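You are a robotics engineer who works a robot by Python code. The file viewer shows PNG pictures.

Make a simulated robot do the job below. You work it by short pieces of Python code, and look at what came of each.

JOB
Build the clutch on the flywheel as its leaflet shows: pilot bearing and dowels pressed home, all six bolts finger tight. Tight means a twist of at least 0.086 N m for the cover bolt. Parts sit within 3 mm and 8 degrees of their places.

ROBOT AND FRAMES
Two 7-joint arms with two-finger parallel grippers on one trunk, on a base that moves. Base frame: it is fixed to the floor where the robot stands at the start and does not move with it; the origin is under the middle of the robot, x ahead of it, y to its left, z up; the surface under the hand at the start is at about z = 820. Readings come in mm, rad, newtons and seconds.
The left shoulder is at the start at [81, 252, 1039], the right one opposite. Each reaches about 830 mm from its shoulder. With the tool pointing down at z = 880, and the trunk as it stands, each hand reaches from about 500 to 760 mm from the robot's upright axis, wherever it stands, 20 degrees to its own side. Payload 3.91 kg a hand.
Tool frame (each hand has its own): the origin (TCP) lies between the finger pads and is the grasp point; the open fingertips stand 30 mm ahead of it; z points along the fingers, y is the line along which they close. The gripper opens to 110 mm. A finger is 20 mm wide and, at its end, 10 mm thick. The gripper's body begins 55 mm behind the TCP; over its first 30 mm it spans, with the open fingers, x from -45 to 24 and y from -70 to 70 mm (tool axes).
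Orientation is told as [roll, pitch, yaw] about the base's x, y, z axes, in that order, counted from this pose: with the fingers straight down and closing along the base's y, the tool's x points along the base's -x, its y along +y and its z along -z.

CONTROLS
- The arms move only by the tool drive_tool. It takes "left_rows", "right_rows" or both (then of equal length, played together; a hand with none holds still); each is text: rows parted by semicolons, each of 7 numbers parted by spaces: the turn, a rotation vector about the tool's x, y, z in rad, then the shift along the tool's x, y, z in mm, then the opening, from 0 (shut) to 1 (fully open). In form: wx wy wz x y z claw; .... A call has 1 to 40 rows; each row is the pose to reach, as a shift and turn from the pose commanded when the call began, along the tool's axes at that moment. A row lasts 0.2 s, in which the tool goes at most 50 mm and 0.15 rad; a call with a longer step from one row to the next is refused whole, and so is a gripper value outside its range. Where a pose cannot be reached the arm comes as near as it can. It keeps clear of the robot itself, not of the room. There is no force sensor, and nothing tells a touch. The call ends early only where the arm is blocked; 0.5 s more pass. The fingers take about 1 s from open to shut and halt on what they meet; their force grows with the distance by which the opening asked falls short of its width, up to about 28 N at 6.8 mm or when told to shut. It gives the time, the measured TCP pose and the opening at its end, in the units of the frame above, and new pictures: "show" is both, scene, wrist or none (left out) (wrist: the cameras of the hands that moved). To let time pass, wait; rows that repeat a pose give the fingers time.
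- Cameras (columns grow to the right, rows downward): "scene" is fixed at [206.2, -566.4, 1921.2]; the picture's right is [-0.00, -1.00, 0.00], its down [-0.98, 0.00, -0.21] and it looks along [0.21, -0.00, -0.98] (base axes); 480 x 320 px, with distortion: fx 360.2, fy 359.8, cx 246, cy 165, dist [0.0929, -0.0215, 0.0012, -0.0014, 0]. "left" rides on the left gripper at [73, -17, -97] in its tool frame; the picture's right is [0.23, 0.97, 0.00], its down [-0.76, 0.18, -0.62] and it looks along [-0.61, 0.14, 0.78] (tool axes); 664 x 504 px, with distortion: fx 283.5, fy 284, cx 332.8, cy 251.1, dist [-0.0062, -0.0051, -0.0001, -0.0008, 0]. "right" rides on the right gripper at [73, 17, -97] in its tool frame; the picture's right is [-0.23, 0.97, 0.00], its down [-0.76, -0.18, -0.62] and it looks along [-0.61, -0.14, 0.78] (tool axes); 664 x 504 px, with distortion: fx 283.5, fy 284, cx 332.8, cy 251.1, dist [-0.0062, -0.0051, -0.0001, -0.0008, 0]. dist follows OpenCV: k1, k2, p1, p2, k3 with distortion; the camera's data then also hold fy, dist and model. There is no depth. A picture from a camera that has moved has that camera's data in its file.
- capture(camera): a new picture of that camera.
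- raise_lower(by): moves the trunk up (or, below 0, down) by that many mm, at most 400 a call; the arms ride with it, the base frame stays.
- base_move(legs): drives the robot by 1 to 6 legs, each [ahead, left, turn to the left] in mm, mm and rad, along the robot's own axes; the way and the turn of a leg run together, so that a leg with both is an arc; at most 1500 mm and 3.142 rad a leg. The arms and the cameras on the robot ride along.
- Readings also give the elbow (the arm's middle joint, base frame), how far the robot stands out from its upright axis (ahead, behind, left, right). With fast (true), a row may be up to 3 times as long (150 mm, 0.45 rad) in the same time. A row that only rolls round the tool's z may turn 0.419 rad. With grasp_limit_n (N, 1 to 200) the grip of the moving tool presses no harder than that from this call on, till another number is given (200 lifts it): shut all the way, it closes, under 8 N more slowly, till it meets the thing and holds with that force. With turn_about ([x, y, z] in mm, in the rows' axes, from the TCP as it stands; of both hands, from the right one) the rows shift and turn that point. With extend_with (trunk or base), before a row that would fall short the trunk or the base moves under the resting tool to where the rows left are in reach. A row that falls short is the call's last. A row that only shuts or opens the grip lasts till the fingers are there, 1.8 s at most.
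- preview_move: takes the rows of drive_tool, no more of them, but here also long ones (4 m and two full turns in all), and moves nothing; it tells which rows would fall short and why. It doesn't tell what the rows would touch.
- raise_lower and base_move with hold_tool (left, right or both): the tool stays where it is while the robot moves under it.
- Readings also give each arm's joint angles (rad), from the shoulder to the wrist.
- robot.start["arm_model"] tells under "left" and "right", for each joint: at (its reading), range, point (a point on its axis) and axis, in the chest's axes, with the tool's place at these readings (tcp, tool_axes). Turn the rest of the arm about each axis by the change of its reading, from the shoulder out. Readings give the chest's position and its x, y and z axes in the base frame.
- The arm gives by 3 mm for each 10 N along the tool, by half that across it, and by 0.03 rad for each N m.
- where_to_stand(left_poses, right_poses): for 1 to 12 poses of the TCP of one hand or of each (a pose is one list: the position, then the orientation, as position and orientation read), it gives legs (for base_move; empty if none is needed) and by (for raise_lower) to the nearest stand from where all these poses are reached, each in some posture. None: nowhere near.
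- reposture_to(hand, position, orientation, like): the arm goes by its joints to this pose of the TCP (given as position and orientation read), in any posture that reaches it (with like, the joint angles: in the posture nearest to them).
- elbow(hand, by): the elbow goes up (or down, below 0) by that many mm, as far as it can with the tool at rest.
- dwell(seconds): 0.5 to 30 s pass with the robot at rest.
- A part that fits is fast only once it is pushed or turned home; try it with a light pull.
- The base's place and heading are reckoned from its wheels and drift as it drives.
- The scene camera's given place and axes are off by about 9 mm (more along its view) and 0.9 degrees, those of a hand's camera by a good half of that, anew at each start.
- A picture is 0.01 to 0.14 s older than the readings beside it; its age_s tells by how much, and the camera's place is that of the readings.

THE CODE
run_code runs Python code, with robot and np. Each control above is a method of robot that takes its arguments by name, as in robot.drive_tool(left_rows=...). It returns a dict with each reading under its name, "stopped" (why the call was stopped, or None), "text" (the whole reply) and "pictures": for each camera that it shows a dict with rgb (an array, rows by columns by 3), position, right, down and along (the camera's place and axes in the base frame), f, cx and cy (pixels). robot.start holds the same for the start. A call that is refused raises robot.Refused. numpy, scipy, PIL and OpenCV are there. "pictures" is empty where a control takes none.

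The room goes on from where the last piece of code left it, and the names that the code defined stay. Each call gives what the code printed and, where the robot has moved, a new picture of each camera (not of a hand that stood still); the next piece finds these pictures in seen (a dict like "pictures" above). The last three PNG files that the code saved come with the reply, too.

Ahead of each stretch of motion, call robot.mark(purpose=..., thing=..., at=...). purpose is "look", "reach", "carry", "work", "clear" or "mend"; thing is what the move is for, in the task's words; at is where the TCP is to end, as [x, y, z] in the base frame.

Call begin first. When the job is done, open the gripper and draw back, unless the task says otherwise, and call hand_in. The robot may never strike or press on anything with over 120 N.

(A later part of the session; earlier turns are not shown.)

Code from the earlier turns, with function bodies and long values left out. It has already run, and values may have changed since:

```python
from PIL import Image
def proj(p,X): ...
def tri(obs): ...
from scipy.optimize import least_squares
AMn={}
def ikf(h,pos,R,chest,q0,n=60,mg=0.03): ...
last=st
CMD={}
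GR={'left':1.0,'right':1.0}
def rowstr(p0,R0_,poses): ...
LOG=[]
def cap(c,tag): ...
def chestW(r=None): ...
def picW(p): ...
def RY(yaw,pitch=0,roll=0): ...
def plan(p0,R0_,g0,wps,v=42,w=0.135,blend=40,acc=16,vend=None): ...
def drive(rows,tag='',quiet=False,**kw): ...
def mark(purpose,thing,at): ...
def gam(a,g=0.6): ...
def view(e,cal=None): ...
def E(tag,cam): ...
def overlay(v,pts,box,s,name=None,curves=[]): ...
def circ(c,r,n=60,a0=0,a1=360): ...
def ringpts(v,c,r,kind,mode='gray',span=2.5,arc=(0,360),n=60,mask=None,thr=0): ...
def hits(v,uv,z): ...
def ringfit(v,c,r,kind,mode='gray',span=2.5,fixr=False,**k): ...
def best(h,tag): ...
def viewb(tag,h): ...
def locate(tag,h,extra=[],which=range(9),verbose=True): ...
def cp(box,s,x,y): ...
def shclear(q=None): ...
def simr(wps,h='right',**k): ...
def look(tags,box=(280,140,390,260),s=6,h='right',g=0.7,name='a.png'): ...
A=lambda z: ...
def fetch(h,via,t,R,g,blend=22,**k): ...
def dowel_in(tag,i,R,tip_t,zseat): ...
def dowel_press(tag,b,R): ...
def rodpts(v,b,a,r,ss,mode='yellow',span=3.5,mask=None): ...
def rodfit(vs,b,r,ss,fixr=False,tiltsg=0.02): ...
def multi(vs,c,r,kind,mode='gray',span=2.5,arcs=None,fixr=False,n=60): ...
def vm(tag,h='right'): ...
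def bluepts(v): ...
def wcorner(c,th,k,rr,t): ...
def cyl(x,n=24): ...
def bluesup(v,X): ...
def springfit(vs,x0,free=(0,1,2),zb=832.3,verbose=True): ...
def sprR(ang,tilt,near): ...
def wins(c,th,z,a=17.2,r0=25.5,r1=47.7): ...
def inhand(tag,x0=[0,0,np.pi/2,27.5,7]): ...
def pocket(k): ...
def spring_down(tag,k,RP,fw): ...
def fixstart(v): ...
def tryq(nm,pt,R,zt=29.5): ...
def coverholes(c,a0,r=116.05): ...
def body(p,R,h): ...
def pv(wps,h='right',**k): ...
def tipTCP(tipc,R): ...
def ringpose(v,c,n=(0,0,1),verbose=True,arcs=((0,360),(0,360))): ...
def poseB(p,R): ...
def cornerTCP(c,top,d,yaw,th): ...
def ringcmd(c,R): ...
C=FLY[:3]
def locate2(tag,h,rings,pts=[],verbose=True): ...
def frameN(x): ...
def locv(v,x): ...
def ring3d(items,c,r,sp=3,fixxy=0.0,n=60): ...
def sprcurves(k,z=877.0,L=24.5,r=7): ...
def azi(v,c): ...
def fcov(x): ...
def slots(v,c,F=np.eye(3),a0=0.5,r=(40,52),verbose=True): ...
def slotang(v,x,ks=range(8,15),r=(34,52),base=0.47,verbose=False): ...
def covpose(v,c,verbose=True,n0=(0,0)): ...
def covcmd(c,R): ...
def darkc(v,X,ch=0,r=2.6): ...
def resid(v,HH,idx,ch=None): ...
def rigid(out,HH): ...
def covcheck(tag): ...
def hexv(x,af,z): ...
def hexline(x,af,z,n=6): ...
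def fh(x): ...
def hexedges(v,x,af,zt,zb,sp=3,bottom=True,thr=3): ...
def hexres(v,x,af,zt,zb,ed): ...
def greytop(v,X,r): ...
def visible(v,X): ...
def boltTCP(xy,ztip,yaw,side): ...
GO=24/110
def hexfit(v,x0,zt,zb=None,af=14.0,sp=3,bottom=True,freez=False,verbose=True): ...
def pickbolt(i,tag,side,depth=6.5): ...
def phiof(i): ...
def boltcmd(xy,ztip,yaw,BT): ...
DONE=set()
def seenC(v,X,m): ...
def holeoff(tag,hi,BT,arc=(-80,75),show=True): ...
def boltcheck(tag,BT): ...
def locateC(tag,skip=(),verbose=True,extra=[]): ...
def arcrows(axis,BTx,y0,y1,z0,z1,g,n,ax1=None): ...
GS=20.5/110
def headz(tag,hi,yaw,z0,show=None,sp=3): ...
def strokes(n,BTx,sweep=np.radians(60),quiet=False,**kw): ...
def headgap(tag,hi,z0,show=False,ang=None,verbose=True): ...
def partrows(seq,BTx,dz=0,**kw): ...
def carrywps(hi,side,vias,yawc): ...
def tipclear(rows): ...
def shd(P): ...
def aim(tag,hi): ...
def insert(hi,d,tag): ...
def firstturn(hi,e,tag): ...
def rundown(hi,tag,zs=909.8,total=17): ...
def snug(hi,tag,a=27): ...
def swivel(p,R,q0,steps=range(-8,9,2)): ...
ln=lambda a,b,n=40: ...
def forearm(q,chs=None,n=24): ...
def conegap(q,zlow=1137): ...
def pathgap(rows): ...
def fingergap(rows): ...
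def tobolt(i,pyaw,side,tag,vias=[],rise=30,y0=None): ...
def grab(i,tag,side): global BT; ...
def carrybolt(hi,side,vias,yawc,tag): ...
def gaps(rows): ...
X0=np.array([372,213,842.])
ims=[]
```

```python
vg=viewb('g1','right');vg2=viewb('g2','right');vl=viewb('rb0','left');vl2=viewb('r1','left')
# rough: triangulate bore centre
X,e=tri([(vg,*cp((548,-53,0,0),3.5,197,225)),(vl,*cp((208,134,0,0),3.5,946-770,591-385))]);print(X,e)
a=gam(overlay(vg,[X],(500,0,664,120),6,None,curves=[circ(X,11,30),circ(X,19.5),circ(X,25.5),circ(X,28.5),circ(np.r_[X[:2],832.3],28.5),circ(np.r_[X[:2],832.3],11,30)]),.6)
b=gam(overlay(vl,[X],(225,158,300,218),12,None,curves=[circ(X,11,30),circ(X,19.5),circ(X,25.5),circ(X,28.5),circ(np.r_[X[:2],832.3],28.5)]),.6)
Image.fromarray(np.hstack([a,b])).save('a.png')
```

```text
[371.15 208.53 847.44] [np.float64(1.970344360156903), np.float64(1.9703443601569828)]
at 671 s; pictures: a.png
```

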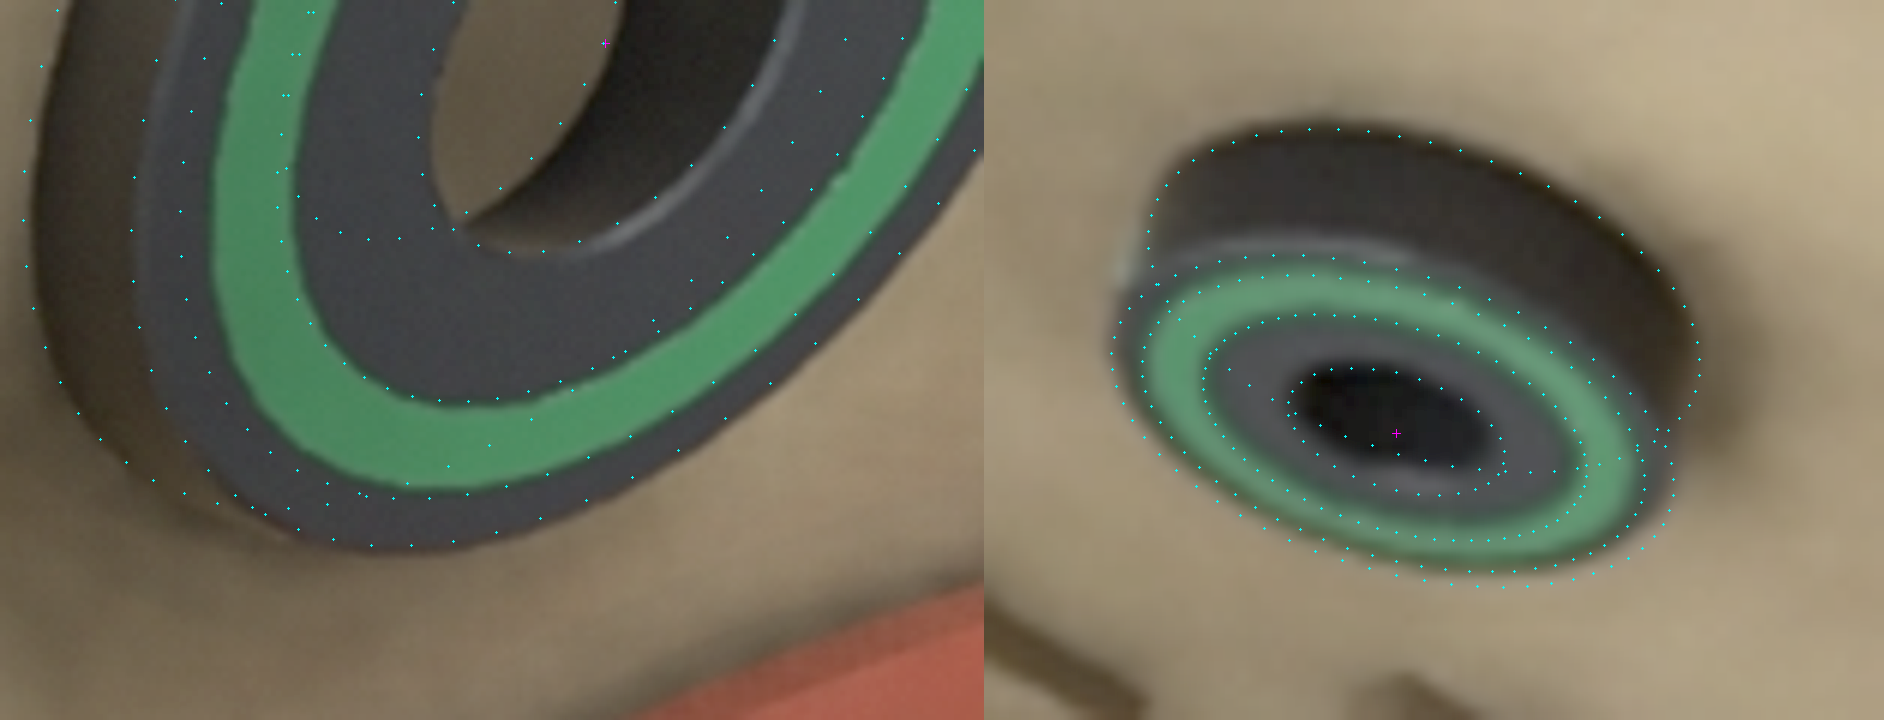

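```python
def bearfit(v,c,zt,ro=28.2,ri=10.8,hgt=15.0,verbose=True):
    """one view; the foot stands on the board"""
    az=np.degrees(np.arctan2(*(v['position']-c)[[1,0]]))
    x=np.r_[c[:2],hgt,ro,ri,19.6,24.7];zb=832.3
    for it in range(4):
        sp=2.2 if it<2 else 1.2;ct=np.r_[x[:2],zb+x[2]];cb=np.r_[x[:2],zb]
        S=[(cb,3,'up','gray',(az-60,az+60),0),(ct,3,'up','gray',(az+110,az+250),1),(cb,4,'down','gray',(az+130,az+230),0),(ct,4,'down','gray',(az-50,az+50),1),(ct,5,'abs','gray',(0,360),1),(ct,6,'abs','gray',(0,360),1)]
        U=[ringpts(v,c_,x[k],kd,md,sp,arc=a,n=40,thr=2,mask=v.get('mask')) for c_,k,kd,md,a,t in S]
        f=lambda x:np.concatenate([np.hypot(*(hits(v,u,zb+x[2]*s[5])[:,:2]-x[:2]).T)-x[s[1]] for u,s in zip(U,S) if len(u)]+[[(x[2]-hgt)*0.05,(x[4]-ri)*0.05]])
        s=least_squares(f,x,loss='cauchy',f_scale=0.2);x=s.x
    if verbose: print(x,[len(u) for u in U],'res %.2f'%np.median(np.abs(s.fun)))
    return x
xg=bearfit(vg,X,847.4);xg2=bearfit(vg2,X,847.4);xl=bearfit(vl,X,847.4)
def bcurves(x,zb=832.3): 
    ct=np.r_[x[:2],zb+x[2]];cb=np.r_[x[:2],zb];return [circ(ct,x[k],80 if k!=4 else 40) for k in(3,4,5,6)]+[circ(cb,x[3],80),circ(cb,x[4],40)]
a=gam(overlay(vg,[],(500,0,664,120),6,None,curves=bcurves(xg)),.6)
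b=gam(overlay(vl,[],(225,158,300,218),12,None,curves=bcurves(xl)),.6)
Image.fromarray(np.hstack([a,b])).save('a.png')
```

```text
[371.82 208.84  15.69  28.46  10.93  19.42  24.29] [22, 16, 25, 24, 22, 20] res 0.06
[372.11 209.33  15.83  28.57  11.08  19.45  24.29] [21, 2, 16, 20, 13, 13] res 0.06
[369.52 209.83  15.39  28.11  13.68  19.21  24.26] [40, 40, 22, 0, 40, 40] res 0.07
at 671 s; pictures: a.png
```

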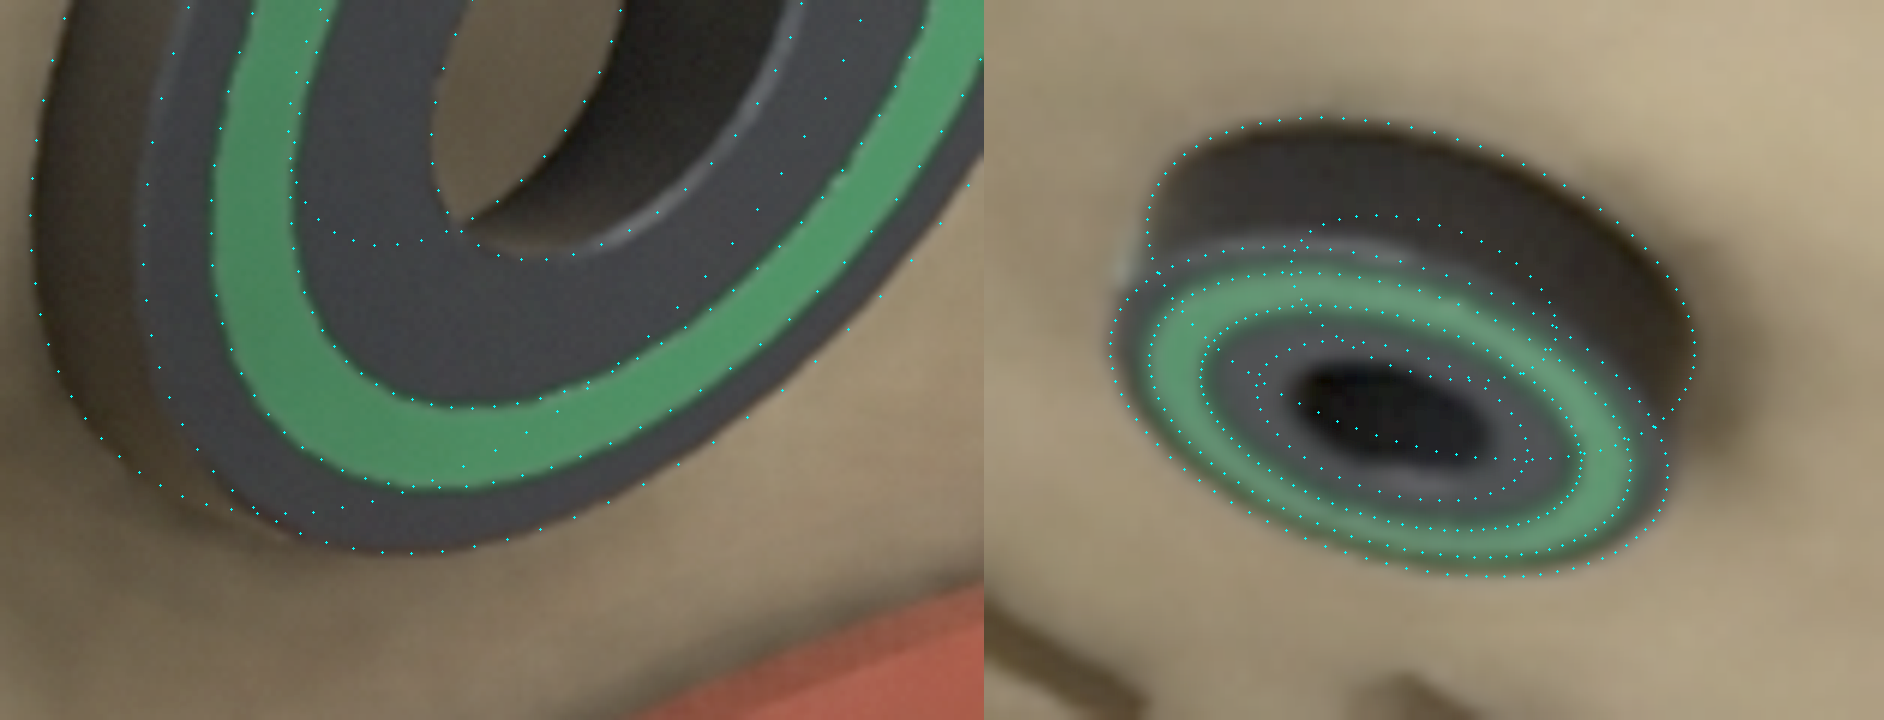

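```python
RBC=np.array([371.6,209.0]);RBH=15.8;RBR=28.4
def rbTCP(xy,zb,yaw,pitch,clr=3.0):
    R=RY(yaw,pitch);th=abs(pitch)
    # pad point on the centre line, s ahead of the TCP, lies at the bearing's axis
    zt=zb+clr+29.5*np.cos(th)+10*np.sin(th);s=(zt-(zb+RBH*0.6))/np.cos(th)
    return np.r_[xy[0],xy[1],zb+RBH*0.6]-s*R[:,2],R,s
p0,R0=CMD['right'];print(p0,last['right_joint angles'],AMn['right']['rg'].round(2).tolist())
GRs=GR['right'];GR['right']=GS
for yaw in(0.0,0.3,0.6,0.9,1.2,1.5):
    o=[]
    for pitch in(0,-0.15,-0.3,-0.45,-0.6):
        t,R,s=rbTCP(RBC,832.3,yaw,pitch)
        wps=[(p0+[0,0,30],R0,GO,22),(np.r_[t[:2],925]-[-5,40,0],R,0.7),(t+[0,0,22],R,0.7),(t,R,0.7,16)]
        txt=pv(wps,blend=15);o.append('ok' if 'every' in txt else txt[:70])
    print(yaw,o)
GR['right']=GRs
```

```text
[428.55 -20.63 907.9 ] [2.349, 0.307, -1.578, 1.892, -1.381, 1.56, -1.105] [[-1.15, 2.97], [-0.4, 2.57], [-2.57, 2.57], [0.03, 2.51], [-2.86, 2.86], [-2.01, 2.01], [-3.0, 3.0]]
0.0 ['right hand would fall short: row 7, 8, 9, 10 (row 7: the arm would mee', 'right hand would fall short: row 7, 8, 9, 10 (row 7: the arm would mee', 'right hand would fall short: row 6, 7, 8, 9, 10 (row 6: the arm would ', 'right hand would fall short: row 6, 7, 8, 9, 10 (row 6: the arm would ', 'right hand would fall short: row 7, 8, 9, 10, 11 (row 7: the arm would']
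0.3 ['right hand would fall short: row 8, 9, 10, 11 (row 8: the arm would me', 'right hand would fall short: row 8, 9, 10, 11 (row 8: the arm would me', 'right hand would fall short: row 9, 10, 11, 12 (row 9: the arm would m', 'right hand would fall short: row 9, 10, 11, 12 (row 9: the arm would m', 'right hand would fall short: row 9, 10, 11, 12, 13 (row 9: the arm wou']
0.6 ['right hand would fall short: row 10, 11, 12, 13 (row 10: the arm would', 'right hand would fall short: row 10, 11, 12, 13 (row 10: the arm would', 'right hand would fall short: row 12, 13, 14 (row 12: the arm would mee', 'right hand would fall short: row 12, 13, 14 (row 12: the arm would mee', 'ok']
0.9 ['right hand would fall short: row 12, 13, 14, 15, 16 (row 12: the arm w', 'right hand would fall short: row 13, 14, 15, 16 (row 13: the arm would', 'ok', 'ok', 'ok']
1.2 ['right hand would fall short: row 14, 15, 16, 17, 18 (row 14: the arm w', 'right hand would fall short: row 15, 16, 17, 18 (row 15: the arm would', 'ok', 'ok', 'ok']
1.5 ['right hand would fall short: row 16, 17, 18, 19, 20 (row 16: the arm w', 'right hand would fall short: row 18, 19, 20 (row 18: the arm would mee', 'ok', 'ok', 'ok']
at 671 s; pictures: scene
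```

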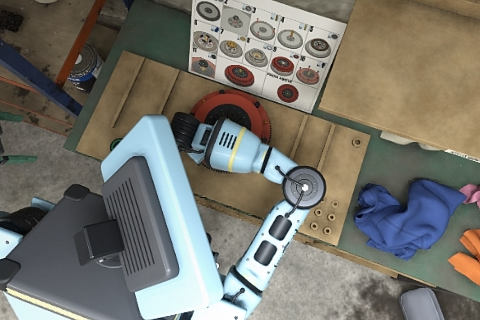

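```python
GRs=GR['right'];GR['right']=GS
def rbplan(yaw,pitch,yaw2):
    t,R,s=rbTCP(RBC,832.3,yaw,pitch);t2,R2,_=rbTCP(C[:2],899,yaw2,pitch)
    w1=[(p0+[0,0,32],R0,GO,22),(np.r_[t[:2],925]-[-8,45,0],R,0.68),(t+[0,0,24],R,0.68,20)]
    w2=[(t,R,0.68,16),(t+[0,0,30],R,0.5,20),(t2+[-55,90,62],R2,0.5),(t2+[0,0,54],R2,0.5,20),(t2,R2,0.5,10)]
    return w1,w2
for yaw,pitch,yaw2 in[(0.9,-0.15,0.9),(0.8,-0.3,0.8),(0.8,-0.36,0.8),(0.9,-0.3,0.9),(0.9,-0.35,0.9),(0.9,-0.35,0.4),(1.0,-0.25,1.0),(1.1,-0.22,1.1)]:
    w1,w2=rbplan(yaw,pitch,yaw2);rows=plan(p0,R0,GS,w1+w2,blend=12)
    txt=robot.preview_move(right_rows=rowstr(p0,R0,rows[::2]+rows[-1:]))['text']
    q=np.array(last['right_joint angles']);ch=chestW();Q=[]
    for p_,R_,g_ in rows: q,e=ikf('right',p_,R_,ch,q);Q.append(q)
    Q=np.array(Q);print(yaw,pitch,yaw2,len(rows),'gap %.0f'%pathgap(rows),Q.min(0).round(2),Q.max(0).round(2),txt[:330])
GR['right']=GRs
```

```text
0.9 -0.15 0.9 35 gap 60 [ 2.27 -0.32 -1.57  1.46 -1.57  1.45 -2.82] [ 2.39  0.48 -1.4   1.88 -1.33  1.66 -1.11] right hand would fall short: row 7, 8, 9, 10 (row 7: the arm would meet the robot's body; short by 4.0 mm and 0.017 rad; another posture of the arm reaches the last pose; with extend_with the robot looks for a place from which the rows are in reach)
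0.8 -0.3 0.8 34 gap 60 [ 2.28 -0.27 -1.6   1.61 -1.7   1.36 -2.68] [ 2.41  0.57 -1.42  1.88 -1.33  1.6  -1.11] right hand would fall short: row 8, 9 (row 8: the arm would meet the robot's body; short by 12.0 mm and 0.0 rad; another posture of the arm reaches the last pose; with extend_with the robot looks for a place from which the rows are in reach)
0.8 -0.36 0.8 35 gap 63 [ 2.28 -0.25 -1.62  1.67 -1.77  1.31 -2.66] [ 2.41  0.6  -1.44  1.88 -1.33  1.6  -1.11] every row is in reach
0.9 -0.3 0.9 35 gap 56 [ 2.26 -0.25 -1.59  1.62 -1.7   1.34 -2.8 ] [ 2.4   0.57 -1.41  1.88 -1.33  1.6  -1.11] right hand would fall short: row 9 (row 9: the arm would meet the robot's body; short by 12.0 mm and 0.0 rad; another posture of the arm reaches the last pose; with extend_with the robot looks for a place from which the rows are in reach)
0.9 -0.35 0.9 35 gap 58 [ 2.26 -0.24 -1.6   1.67 -1.74  1.31 -2.79] [ 2.4   0.6  -1.41  1.88 -1.33  1.6  -1.11] every row is in reach
0.9 -0.35 0.4 35 gap 80 [ 2.3  -0.24 -1.6   1.67 -1.74  1.31 -2.2 ] [ 2.46  0.55 -1.47  1.91 -1.33  1.6  -1.11] every row is in reach
1.0 -0.25 1.0 36 gap 52 [ 2.25 -0.26 -1.58  1.57 -1.65  1.37 -2.92] [ 2.39  0.54 -1.39  1.88 -1.33  1.6  -1.11] right hand would fall short: row 9 (row 9: the arm would meet the robot's body; short by 11.0 mm and 0.0 rad; another posture of the arm reaches the last pose; with extend_with the robot looks for a place from which the rows are in reach)
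1.1 -0.22 1.1 37 gap 51 [ 2.15 -0.27 -1.57  1.53 -1.63  1.38 -2.97] [ 2.39  0.51 -1.14  1.88 -1.33  1.78 -1.11] right hand would fall short: row 9, 10, 17, 18, 19, 20 (row 9: the arm would meet the robot's body; short by 19.0 mm and 0.0 rad; another posture of the arm reaches the last pose; with extend_with the robot looks for a place from which the rows are in reach)
at 671 s; pictures: scene
```

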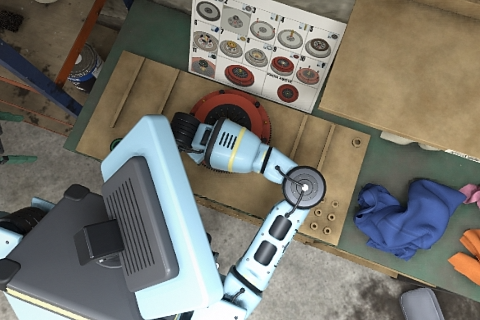

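```python
yawB,pitB=0.85,-0.42
tB,RB_,sB=rbTCP(RBC,832.3,yawB,pitB);print(tB,sB)
gB=0.66
F=[np.array([tB+RB_@np.array([x,s_*(gB*55+y),29.5]) for x in np.linspace(-10,10,9) for y in(0,5,10)]) for s_ in(1,-1)]
print([f_.min(0).round() for f_ in F],[f_.max(0).round() for f_ in F])
Image.fromarray(gam(overlay(vl,[],(190,150,350,260),7,None,curves=F+[circ(np.r_[RBC,848],28.4)]),.6)).save('a.png')
for uv in[(256,220),(262,217),(318,197),(324,195)]: print(uv,hits(vl,np.array([uv],float),840)[0].round())
```

```text
[364.37 200.77 866.31] 26.8689359674179
[array([331., 227., 835.]), array([394., 172., 835.])] [array([351., 247., 843.]), array([413., 193., 843.])]
(256, 220) [425. 140. 840.]
(262, 217) [422. 156. 840.]
(318, 197) [417. 264. 840.]
(324, 195) [417. 274. 840.]
at 671 s; pictures: a.png
```

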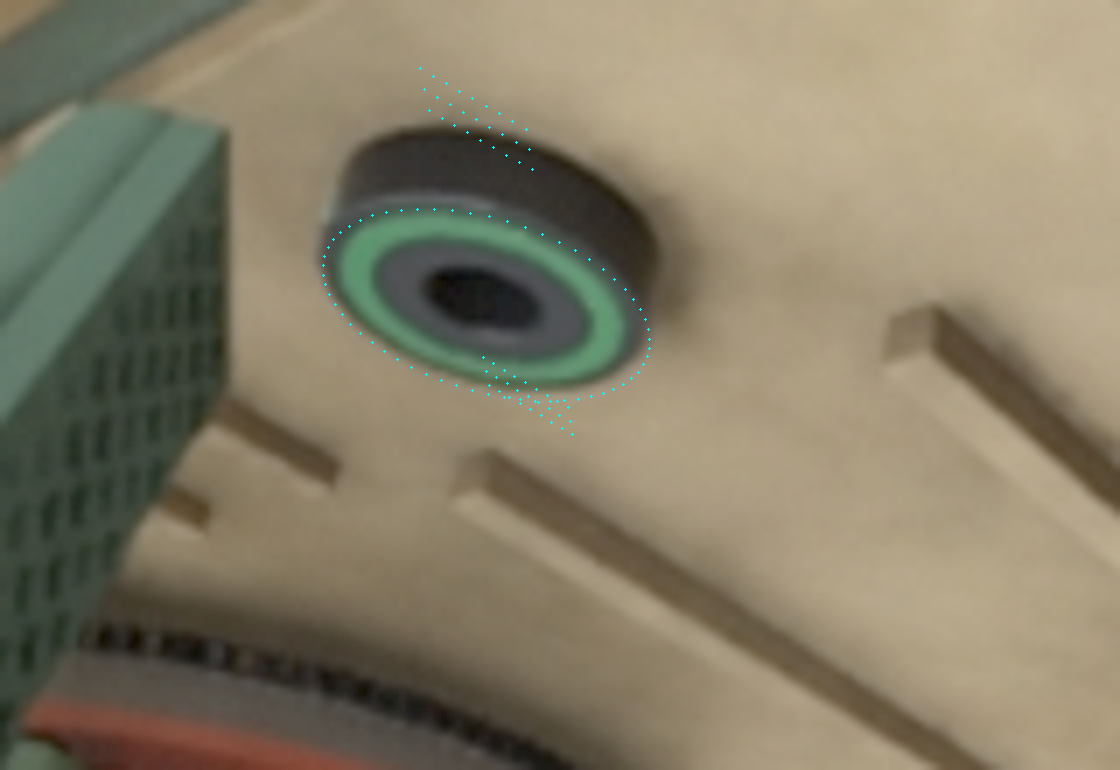

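```python
tB,RB_,sB=rbTCP(RBC,832.3,yawB,pitB,clr=2.6)
p0,R0=CMD['right'];p0=p0.copy();y0=np.arctan2(-R0[0,1],R0[1,1])
wps=[(p0+[-1,0.5,20],R0,GO,22),(np.array([398,85,928.]),RY(y0+(yawB-y0)*0.5,pitB*0.6),0.42),(tB+[3,-14,40],RB_,gB),(tB+[0,0,22],RB_,gB,18)]
GRs=GR['right'];GR['right']=GS;txt=pv(wps,blend=14);rows=plan(p0,R0,GS,wps,blend=14);m=pathgap(rows);fg=fingergap(rows);GR['right']=GRs
print(len(rows),txt,m,fg)
if 'every' in txt and fg[1]>1.5:
    mark('clear','cover bolt',p0+[0,0,20]);drive({'right':[(p0,R0,GS)]},quiet=True)
    mark('reach','release bearing',tB);drive({'right':rows});cap('right','rb1')
    v=vm('rb1');xb=bearfit(v,np.r_[RBC,848],848,hgt=15.8)
    Image.fromarray(gam(overlay(v,[],(220,90,440,280),5,None,curves=bcurves(xb)),.6)).save('a.png')
```

```text
14 every row is in reach 101.70894356843681 [106.4  13.4]
right t 675.6 pos [364.28 199.69 886.7 ] rpy [-0.004, -0.419, 0.853] gap 72.4 dev [-0.21 -1.21 -1.21] [-0.003, -0.002, 0.001] q [2.255, -0.218, -1.557, 1.733, -1.861, 1.367, -2.004]
[371.1  209.4   14.56  28.95  11.25  19.6   24.7 ] [39, 15, 0, 2, 0, 0] res 0.05
at 676 s; pictures: scene, right, a.png
```

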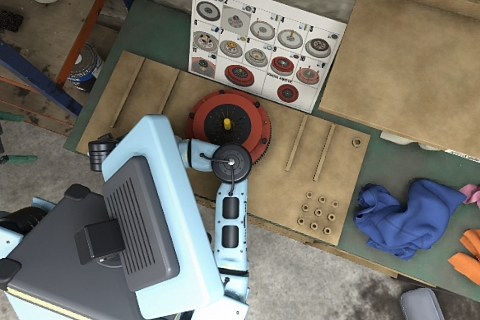

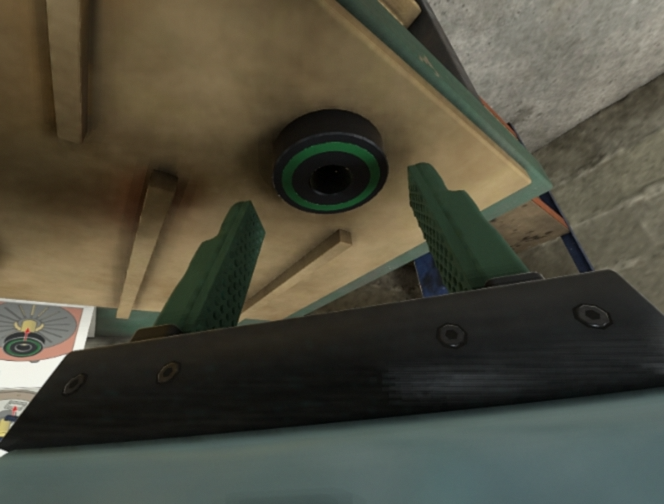

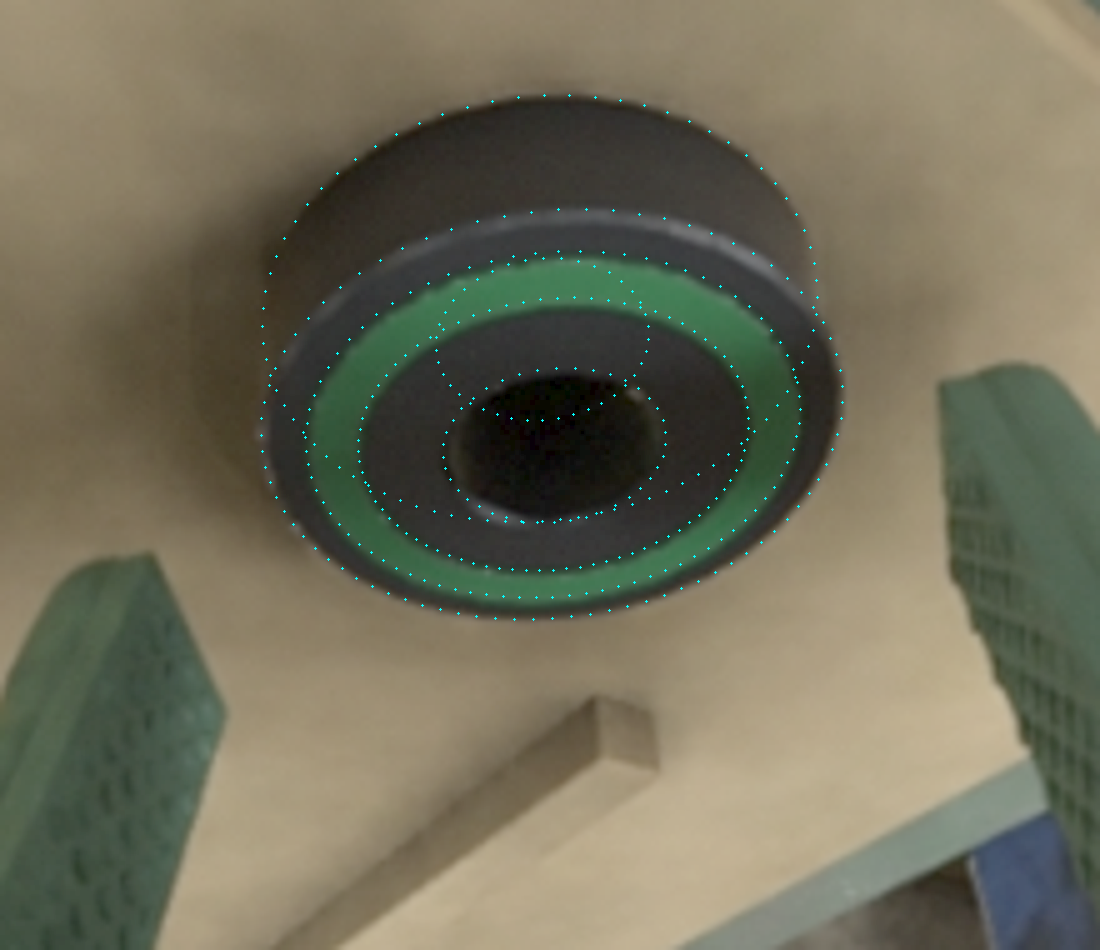

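```python
v=viewb('rb1','right');xb=bearfit(v,np.r_[RBC,848],848,hgt=15.8)
def rbpose(v,c,tilt=(0,0),fixtilt=False,verbose=True,sp0=2.2):
    """pose of the top face from the green ring and the outline"""
    x=np.r_[c,tilt];az=np.degrees(np.arctan2(*(v['position']-c)[[1,0]]))
    S=[(0,19.42,'up','green',(0,360)),(0,24.3,'down','green',(0,360)),(-RBH,RBR,'up','gray',(az-65,az+65))]
    for it in range(4):
        U=[ringpts(locv(v,x),(0,0,z),r,kd,md,sp0 if it<2 else 1.2,arc=a,n=50,thr=1.5,mask=v.get('mask')) for z,r,kd,md,a in S]
        f=lambda x:np.concatenate([np.hypot(*hits(locv(v,x),u,s[0])[:,:2].T)-s[1] for u,s in zip(U,S) if len(u)]+[(x[3:]-tilt)*(1e4 if fixtilt else 3)])
        s=least_squares(f,x,loss='cauchy',f_scale=0.2,x_scale=[1,1,1,.01,.01]);x=s.x
    if verbose: print('bearing top',x[:3],'tilt mrad',x[3:]*1000,[len(u) for u in U],'res %.2f'%np.median(np.abs(s.fun)))
    return x
x1=rbpose(v,np.r_[xb[:2],848.1],fixtilt=True);x2=rbpose(v,np.r_[xb[:2],848.1])
p,R=best('right','rb1'); print(p-CMD['right'][0])
```

```text
[370.11 208.58  16.49  27.81  11.58  19.34  24.26] [39, 40, 0, 4, 40, 40] res 0.09
bearing top [370.39 208.85 848.49] tilt mrad [0. 0.] [50, 50, 48] res 0.08
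bearing top [370.33 208.79 848.58] tilt mrad [0.93 3.34] [50, 50, 48] res 0.08
[-0.87 -1.7  -0.26]
at 676 s; pictures: none, as the robot has not moved
```

```python
t=tB+np.r_[x1[:2]-RBC,x1[2]-848.1]-0.75*(p-CMD['right'][0]);print(t)
mark('reach','release bearing',t)
fetch('right',[],t,RB_,gB);cap('right','rb2')
v=viewb('rb2','right');p,R=best('right','rb2');x3=rbpose(v,x1[:3]);RT=R.T@(x3[:3]-p);RN=R.T@frameN(x3)[:,2];print('in tool',RT,RN,last['right_finger_gap'])
def rbcurves(x):
    F=frameN(x);return [x[:3]+circ((0,0,z),r,n)@F.T for z,r,n in((0,19.42,60),(0,24.3,60),(0,RBR,70),(-RBH,RBR,70),(0,10.9,30))]
Image.fromarray(gam(overlay(v,[],(220,110,440,290),5,None,curves=rbcurves(x3)),.6)).save('a.png')
```

```text
[363.93 202.02 866.5 ]
right t 677.5 pos [363.01 201.67 866.3 ] rpy [-0.004, -0.419, 0.853] gap 55.7 dev [-0.92 -0.35 -0.2 ] [-0.003, -0.002, 0.001] q [2.225, -0.223, -1.599, 1.733, -1.899, 1.339, -1.988]
bearing top [370.22 209.59 847.71] tilt mrad [0.4  1.07] [50, 50, 44] res 0.07
in tool [-2.69  0.03 21.35] [-0.41 -0.   -0.91] 55.7
at 678 s; pictures: scene, right, a.png
```

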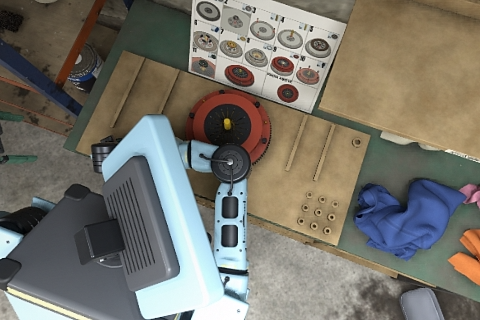

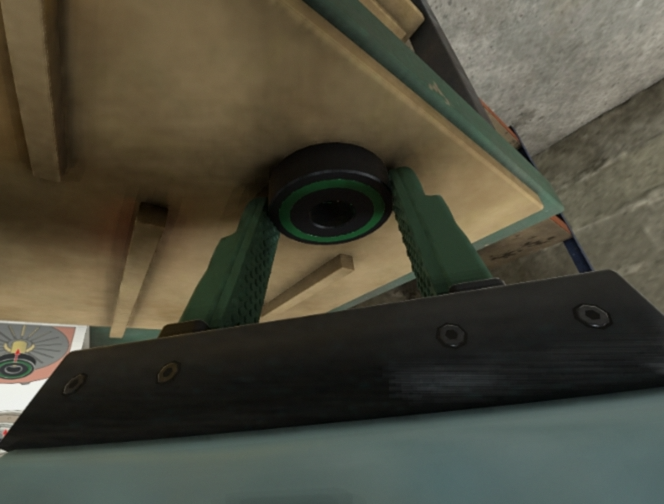

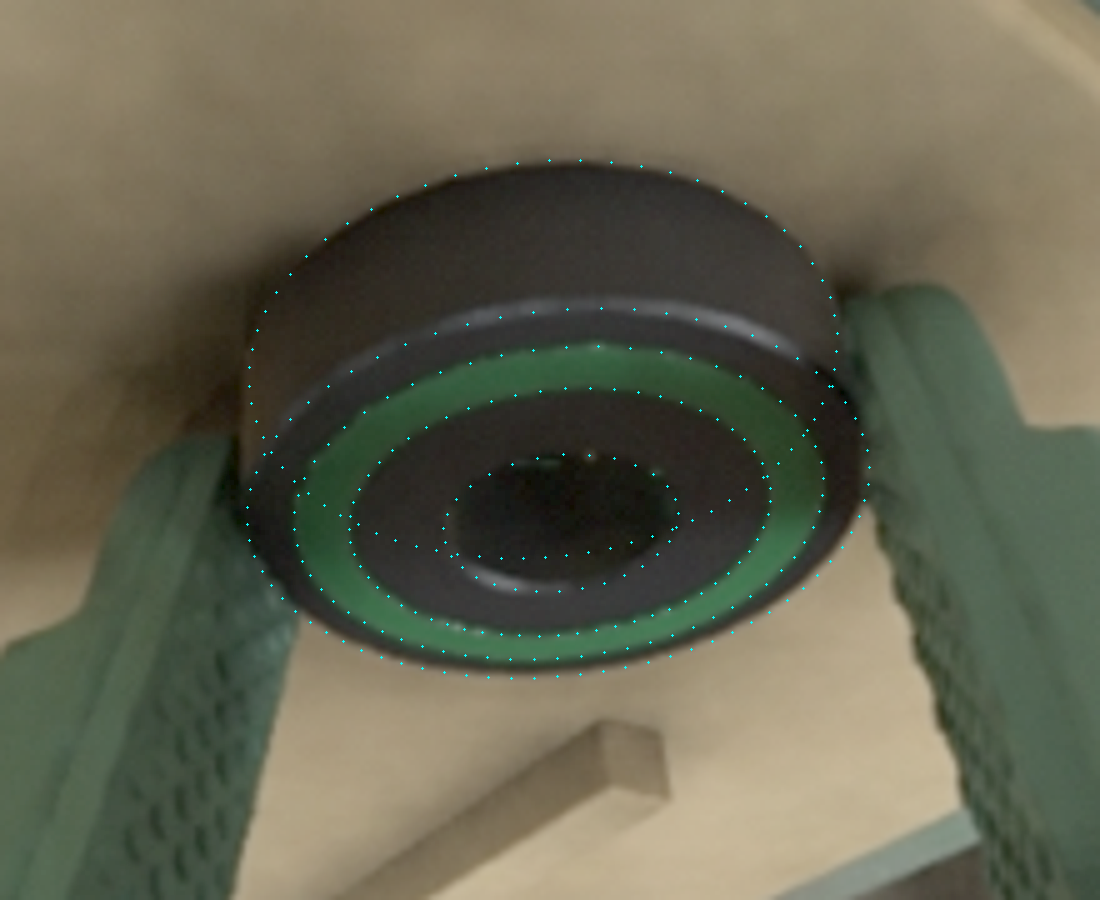

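```python
p0=CMD['right'][0].copy();OFFB=RB_@RT-[0,0,RBH]   # TCP -> centre of the bearing's underside
ROD=np.array([536.0,-80.8])
bt=lambda x,y,z:np.array([x,y,z],float)-OFFB
wps=[(p0+[1,-2,28],RB_,0,18),(bt(495,-10,955),RB_,0,36),(bt(*ROD,954),RB_,0,24),(bt(*ROD,947.5),RB_,0,10)]
txt=pv(wps,blend=14);rows=plan(*CMD['right'],0,wps,blend=14);print(len(rows),txt,pathgap(rows));print(np.array([r_[0]+OFFB for r_ in rows]).round(0).tolist())
if 'every' in txt:
    mark('carry','release bearing',bt(*ROD,899));drive({'right':rows});cap('right','rb3')
    v=viewb('rb3','right');p,R=best('right','rb3');x4=rbpose(v,p+R@RT);print('in tool',R.T@(x4[:3]-p))
    Image.fromarray(gam(overlay(v,[],(200,30,460,280),4,None,curves=rbcurves(x4)+[circ(np.r_[ROD,z],9.85,20) for z in(899,920,938)]),.6)).save('a.png')
```

```text
14 every row is in reach 61.742875477083295
[[372.0, 210.0, 845.0], [375.0, 203.0, 861.0], [388.0, 180.0, 873.0], [405.0, 151.0, 885.0], [421.0, 122.0, 898.0], [437.0, 93.0, 910.0], [454.0, 64.0, 923.0], [470.0, 35.0, 936.0], [486.0, 6.0, 948.0], [499.0, -17.0, 955.0], [511.0, -38.0, 955.0], [523.0, -58.0, 954.0], [533.0, -76.0, 953.0], [536.0, -81.0, 948.0]]
right t 680.8 pos [529.26 -90.98 979.6 ] rpy [-0.004, -0.419, 0.853] gap 55.7 dev [ 0.61 -1.78 -2.1 ] [-0.003, -0.002, 0.001] q [2.267, 0.616, -1.333, 1.874, -1.573, 1.447, -2.717]
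bearing top [536.53 -82.35 961.73] tilt mrad [-1.09 -2.26] [50, 50, 23] res 0.08
in tool [-2.89 -0.04 21.74]
at 681 s; pictures: scene, right, a.png
```

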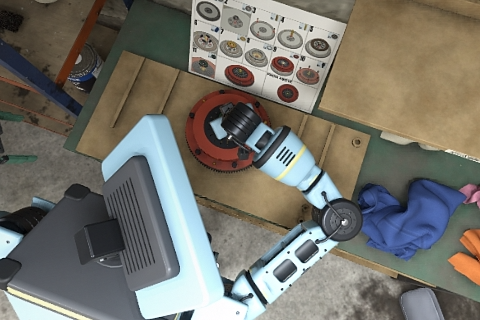

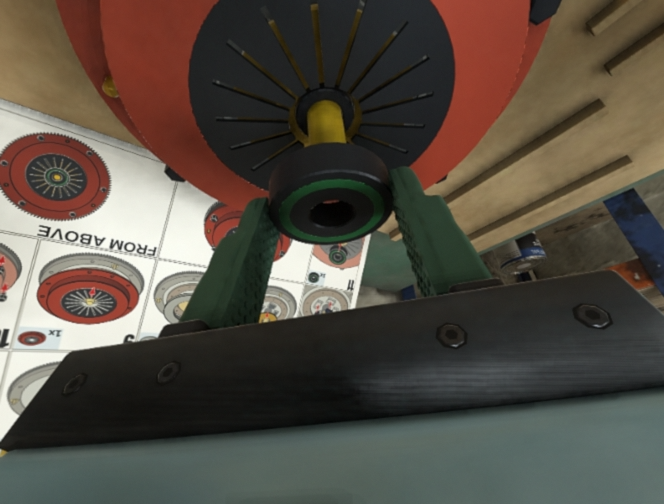

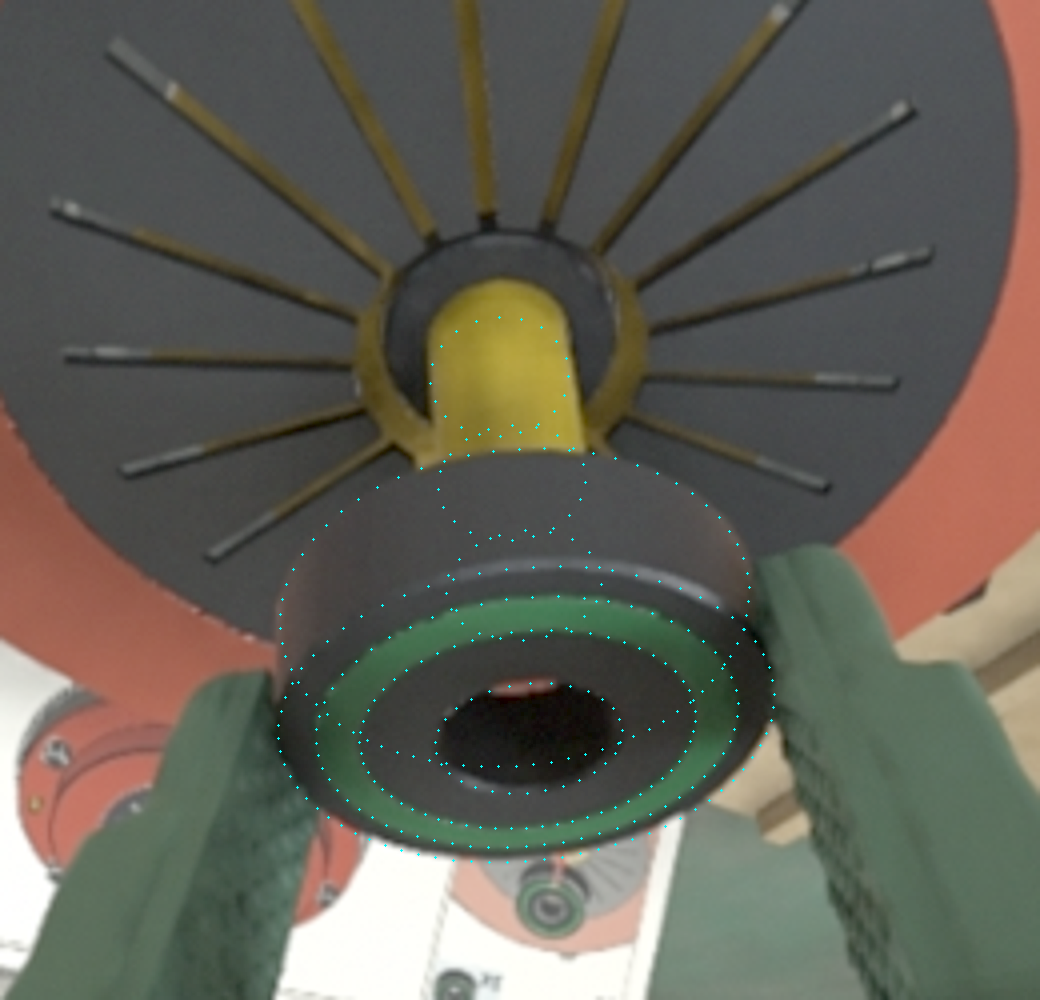

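```python
p,R=locateC('rb3');v=viewb('rb3','right');x4=rbpose(v,p+R@RT);print('in tool',R.T@(x4[:3]-p))
c,r,n,res=ringfit(v,np.r_[C[:2],899.],70.3,'up','r',span=2,arc=(-131-110,-131+110));print('diaphragm',c,r,n,res)
# rod foot on the hub and its sides
xr=rodfit([v],np.r_[ROD,900.],9.85,[np.arange(-4,20,2.)]);
hd=np.array([np.cos(yawB),np.sin(yawB)]);lat=np.array([-hd[1],hd[0]])
top=xr[:2]+41*xr[2:4];print('rod top lateral',(top-ROD)@lat,'bearing along, lateral',(x4[:2]-ROD)@hd,(x4[:2]-ROD)@lat,'underside z',x4[2]-RBH)
```

```text
locateC rb3 [] 24 66 -cmd [ 1.06 -1.95 -0.49] dx [ 0.81 -0.2   0.8 ] hole res []
bearing top [537.35 -82.55 962.53] tilt mrad [-1.32 -2.22] [50, 50, 23] res 0.08
in tool [-2.89 -0.04 21.74]
diaphragm [535.86 -81.06 899.  ] 70.24636770293414 39 0.06319664690035154
rod [ 455.24 -152.56] tilt [-0.0026, -0.0029] r 0.07 [24] res 0.00
rod top lateral 13.313972726931976 bearing along, lateral -0.4253131961416761 -2.1671782348415984 underside z 946.7332751818169
at 681 s; pictures: none, as the robot has not moved
```

```python
xr=rodfit([v],np.r_[ROD,900.],9.85,[np.arange(-4,20,2.)],fixr=True);top=xr[:2]+41*xr[2:4];print('rod top lateral',(top-ROD)@lat,'along',(top-ROD)@hd)
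for z in(889,891,893):
    c,r,n,res=ringfit(v,np.r_[ROD,z],9.85,'down','yellow',span=2.5,arc=(-131-80,-131+80),fixr=True,n=30);print(z,c,n,res)
```

```text
rod [535.3  -81.95] tilt [0.0014, 0.0033] r 9.85 [24] res 0.07
rod top lateral -0.1852752174625379 along -1.1870398509345588
889 [538.04 -79.06 889.  ] 30 0.13371107213367583
891 [537.05 -79.97 891.  ] 30 0.12688366744554003
893 [536.06 -80.89 893.  ] 30 0.10907017054093426
at 681 s; pictures: none, as the robot has not moved
```

```python
p0=CMD['right'][0].copy();corr=np.r_[0.8*2.0*lat,0]
mark('carry','release bearing',bt(*ROD,899))
rows=[(p0+corr*fc+[0,0,-dz_],RB_,0) for fc,dz_ in((0.55,0.5),(1,1.8),(1,4),(1,7),(1,10.5),(1,14),(1,16.5),(1,17.5))]
drive({'right':rows});cap('right','rb4')
p,R=locateC('rb4');v=viewb('rb4','right');x5=rbpose(v,p+R@RT);print('in tool',R.T@(x5[:3]-p),'off',x5[:2]-ROD,'underside',x5[2]-RBH)
Image.fromarray(gam(overlay(v,[],(200,30,460,280),4,None),.6)).save('a.png')
```

```text
right t 682.7 pos [526.67 -88.32 964.4 ] rpy [-0.004, -0.419, 0.853] gap 55.7 dev [-0.78 -0.17  0.2 ] [-0.003, -0.002, 0.001] q [2.239, 0.618, -1.347, 1.899, -1.604, 1.426, -2.702]
locateC rb4 [] 20 64 -cmd [-0.26 -0.61  0.52] dx [ 1.15 -0.3   0.42] hole res []
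bearing top [534.83 -80.15 946.03] tilt mrad [-2.6  -1.61] [50, 50, 23] res 0.08
in tool [-2.9  -0.02 21.75] off [-1.17  0.65] underside 930.2344712775426
at 683 s; pictures: scene, right, a.png
```

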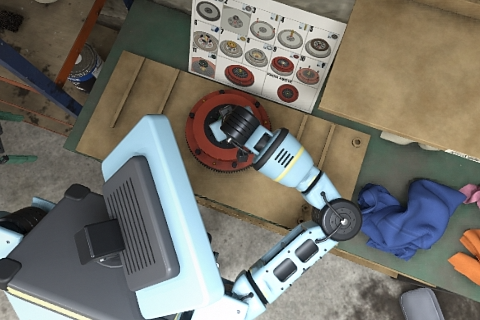

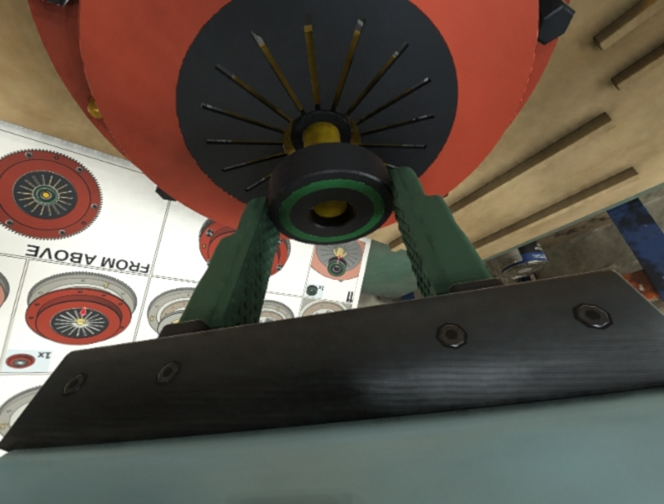

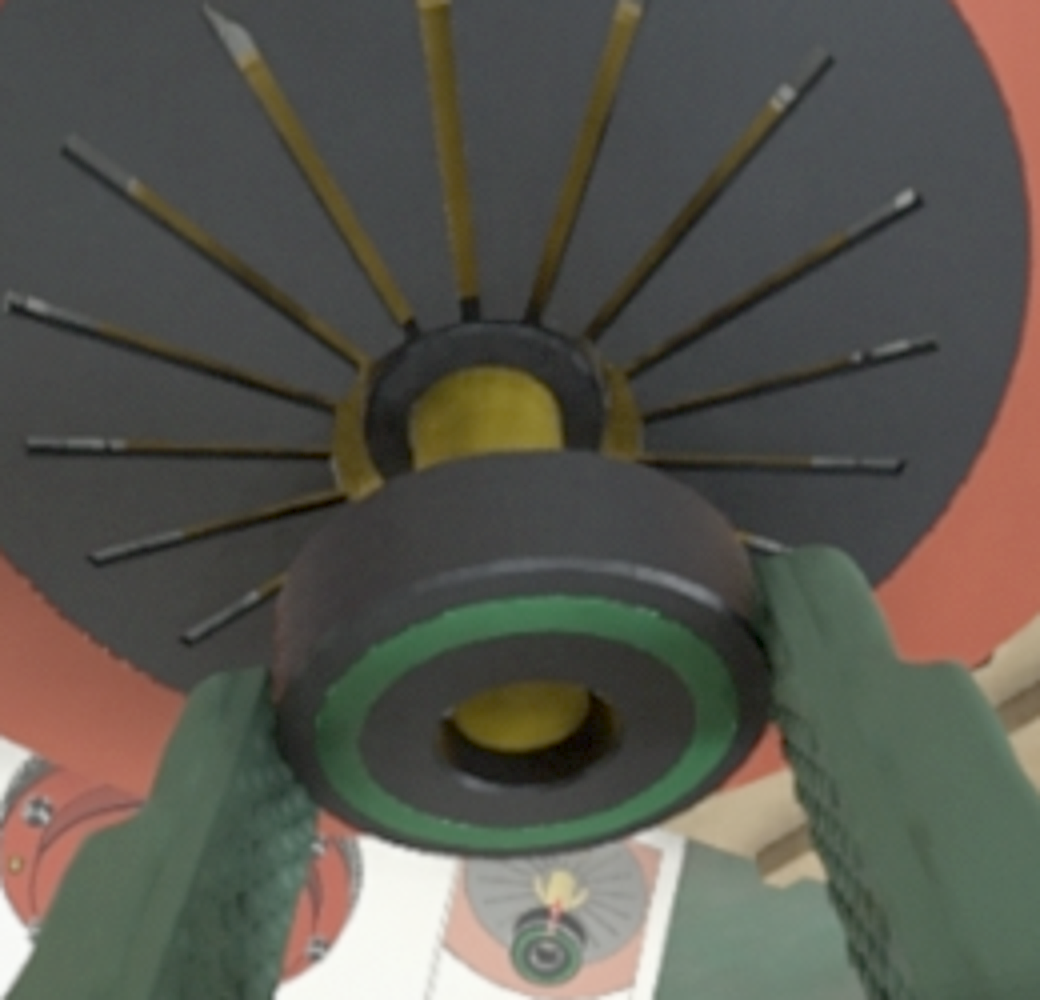

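```python
v3=viewb('rb3','right')
for z in(896,899,902):
    o=[]
    for arc in((-131+50,-131+125),(-131-125,-131-50)):
        o.append(ringpts(v3,np.r_[C[:2],z],21,'down','yellow',3,arc=arc,n=20,thr=2))
    u=np.vstack(o);Xh=hits(v3,u,z);s=least_squares(lambda x:np.hypot(*(Xh[:,:2]-x[:2]).T)-x[2],[*C[:2],21],loss='cauchy',f_scale=.3);print(z,s.x,len(u),np.median(np.abs(s.fun)).round(2))
Image.fromarray(gam(overlay(v3,[],(270,70,380,160),9,None,curves=[circ(np.r_[C[:2],899],21,60)]),.6)).save('a.png')
```

```text
896 [536.81 -80.25  20.98] 39 0.09
899 [535.02 -81.81  20.53] 40 0.13
902 [533.5  -83.19  20.15] 40 0.15
at 683 s; pictures: a.png
```

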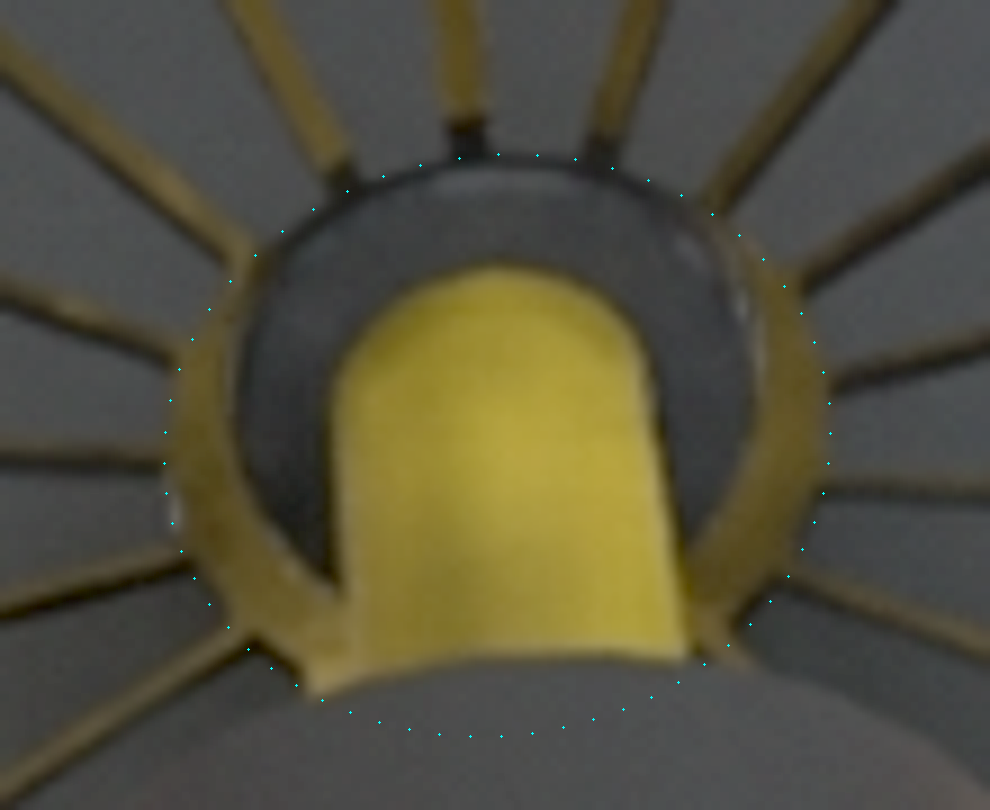

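```python
p0=CMD['right'][0].copy();D=x5[2]-RBH-899+0.7
mark('carry','release bearing',p0-[0,0,D])
rows=[(p0+np.r_[0.6,-0.35,0]*min(1,3*f_)+[0,0,-D*f_],RB_,0) for f_ in(0.07,0.22,0.42,0.62,0.79,0.91,0.97,1)]
drive({'right':rows});cap('right','rb5')
p,R=locateC('rb5');v=viewb('rb5','right');x6=rbpose(v,p+R@RT);print('in tool',R.T@(x6[:3]-p),'off',x6[:2]-C[:2],'underside',x6[2]-RBH)
Image.fromarray(gam(overlay(v,[],(200,70,460,320),4,None),.6)).save('a.png')
```

```text
right t 684.6 pos [528.18 -88.93 933.  ] rpy [-0.004, -0.421, 0.853] gap 55.7 dev [ 0.13 -0.43  0.74] [-0.002, -0.003, 0.001] q [2.182, 0.634, -1.375, 1.923, -1.665, 1.381, -2.697]
locateC rb5 [] 13 92 -cmd [ 0.53 -1.1   1.15] dx [ 0.62 -0.33  0.57] hole res []
bearing top [535.55 -81.54 915.37] tilt mrad [-0.58  2.73] [41, 42, 24] res 0.11
in tool [-2.34  0.12 20.81] off [-0.57 -0.55] underside 899.5718341372902
at 685 s; pictures: scene, right, a.png
```

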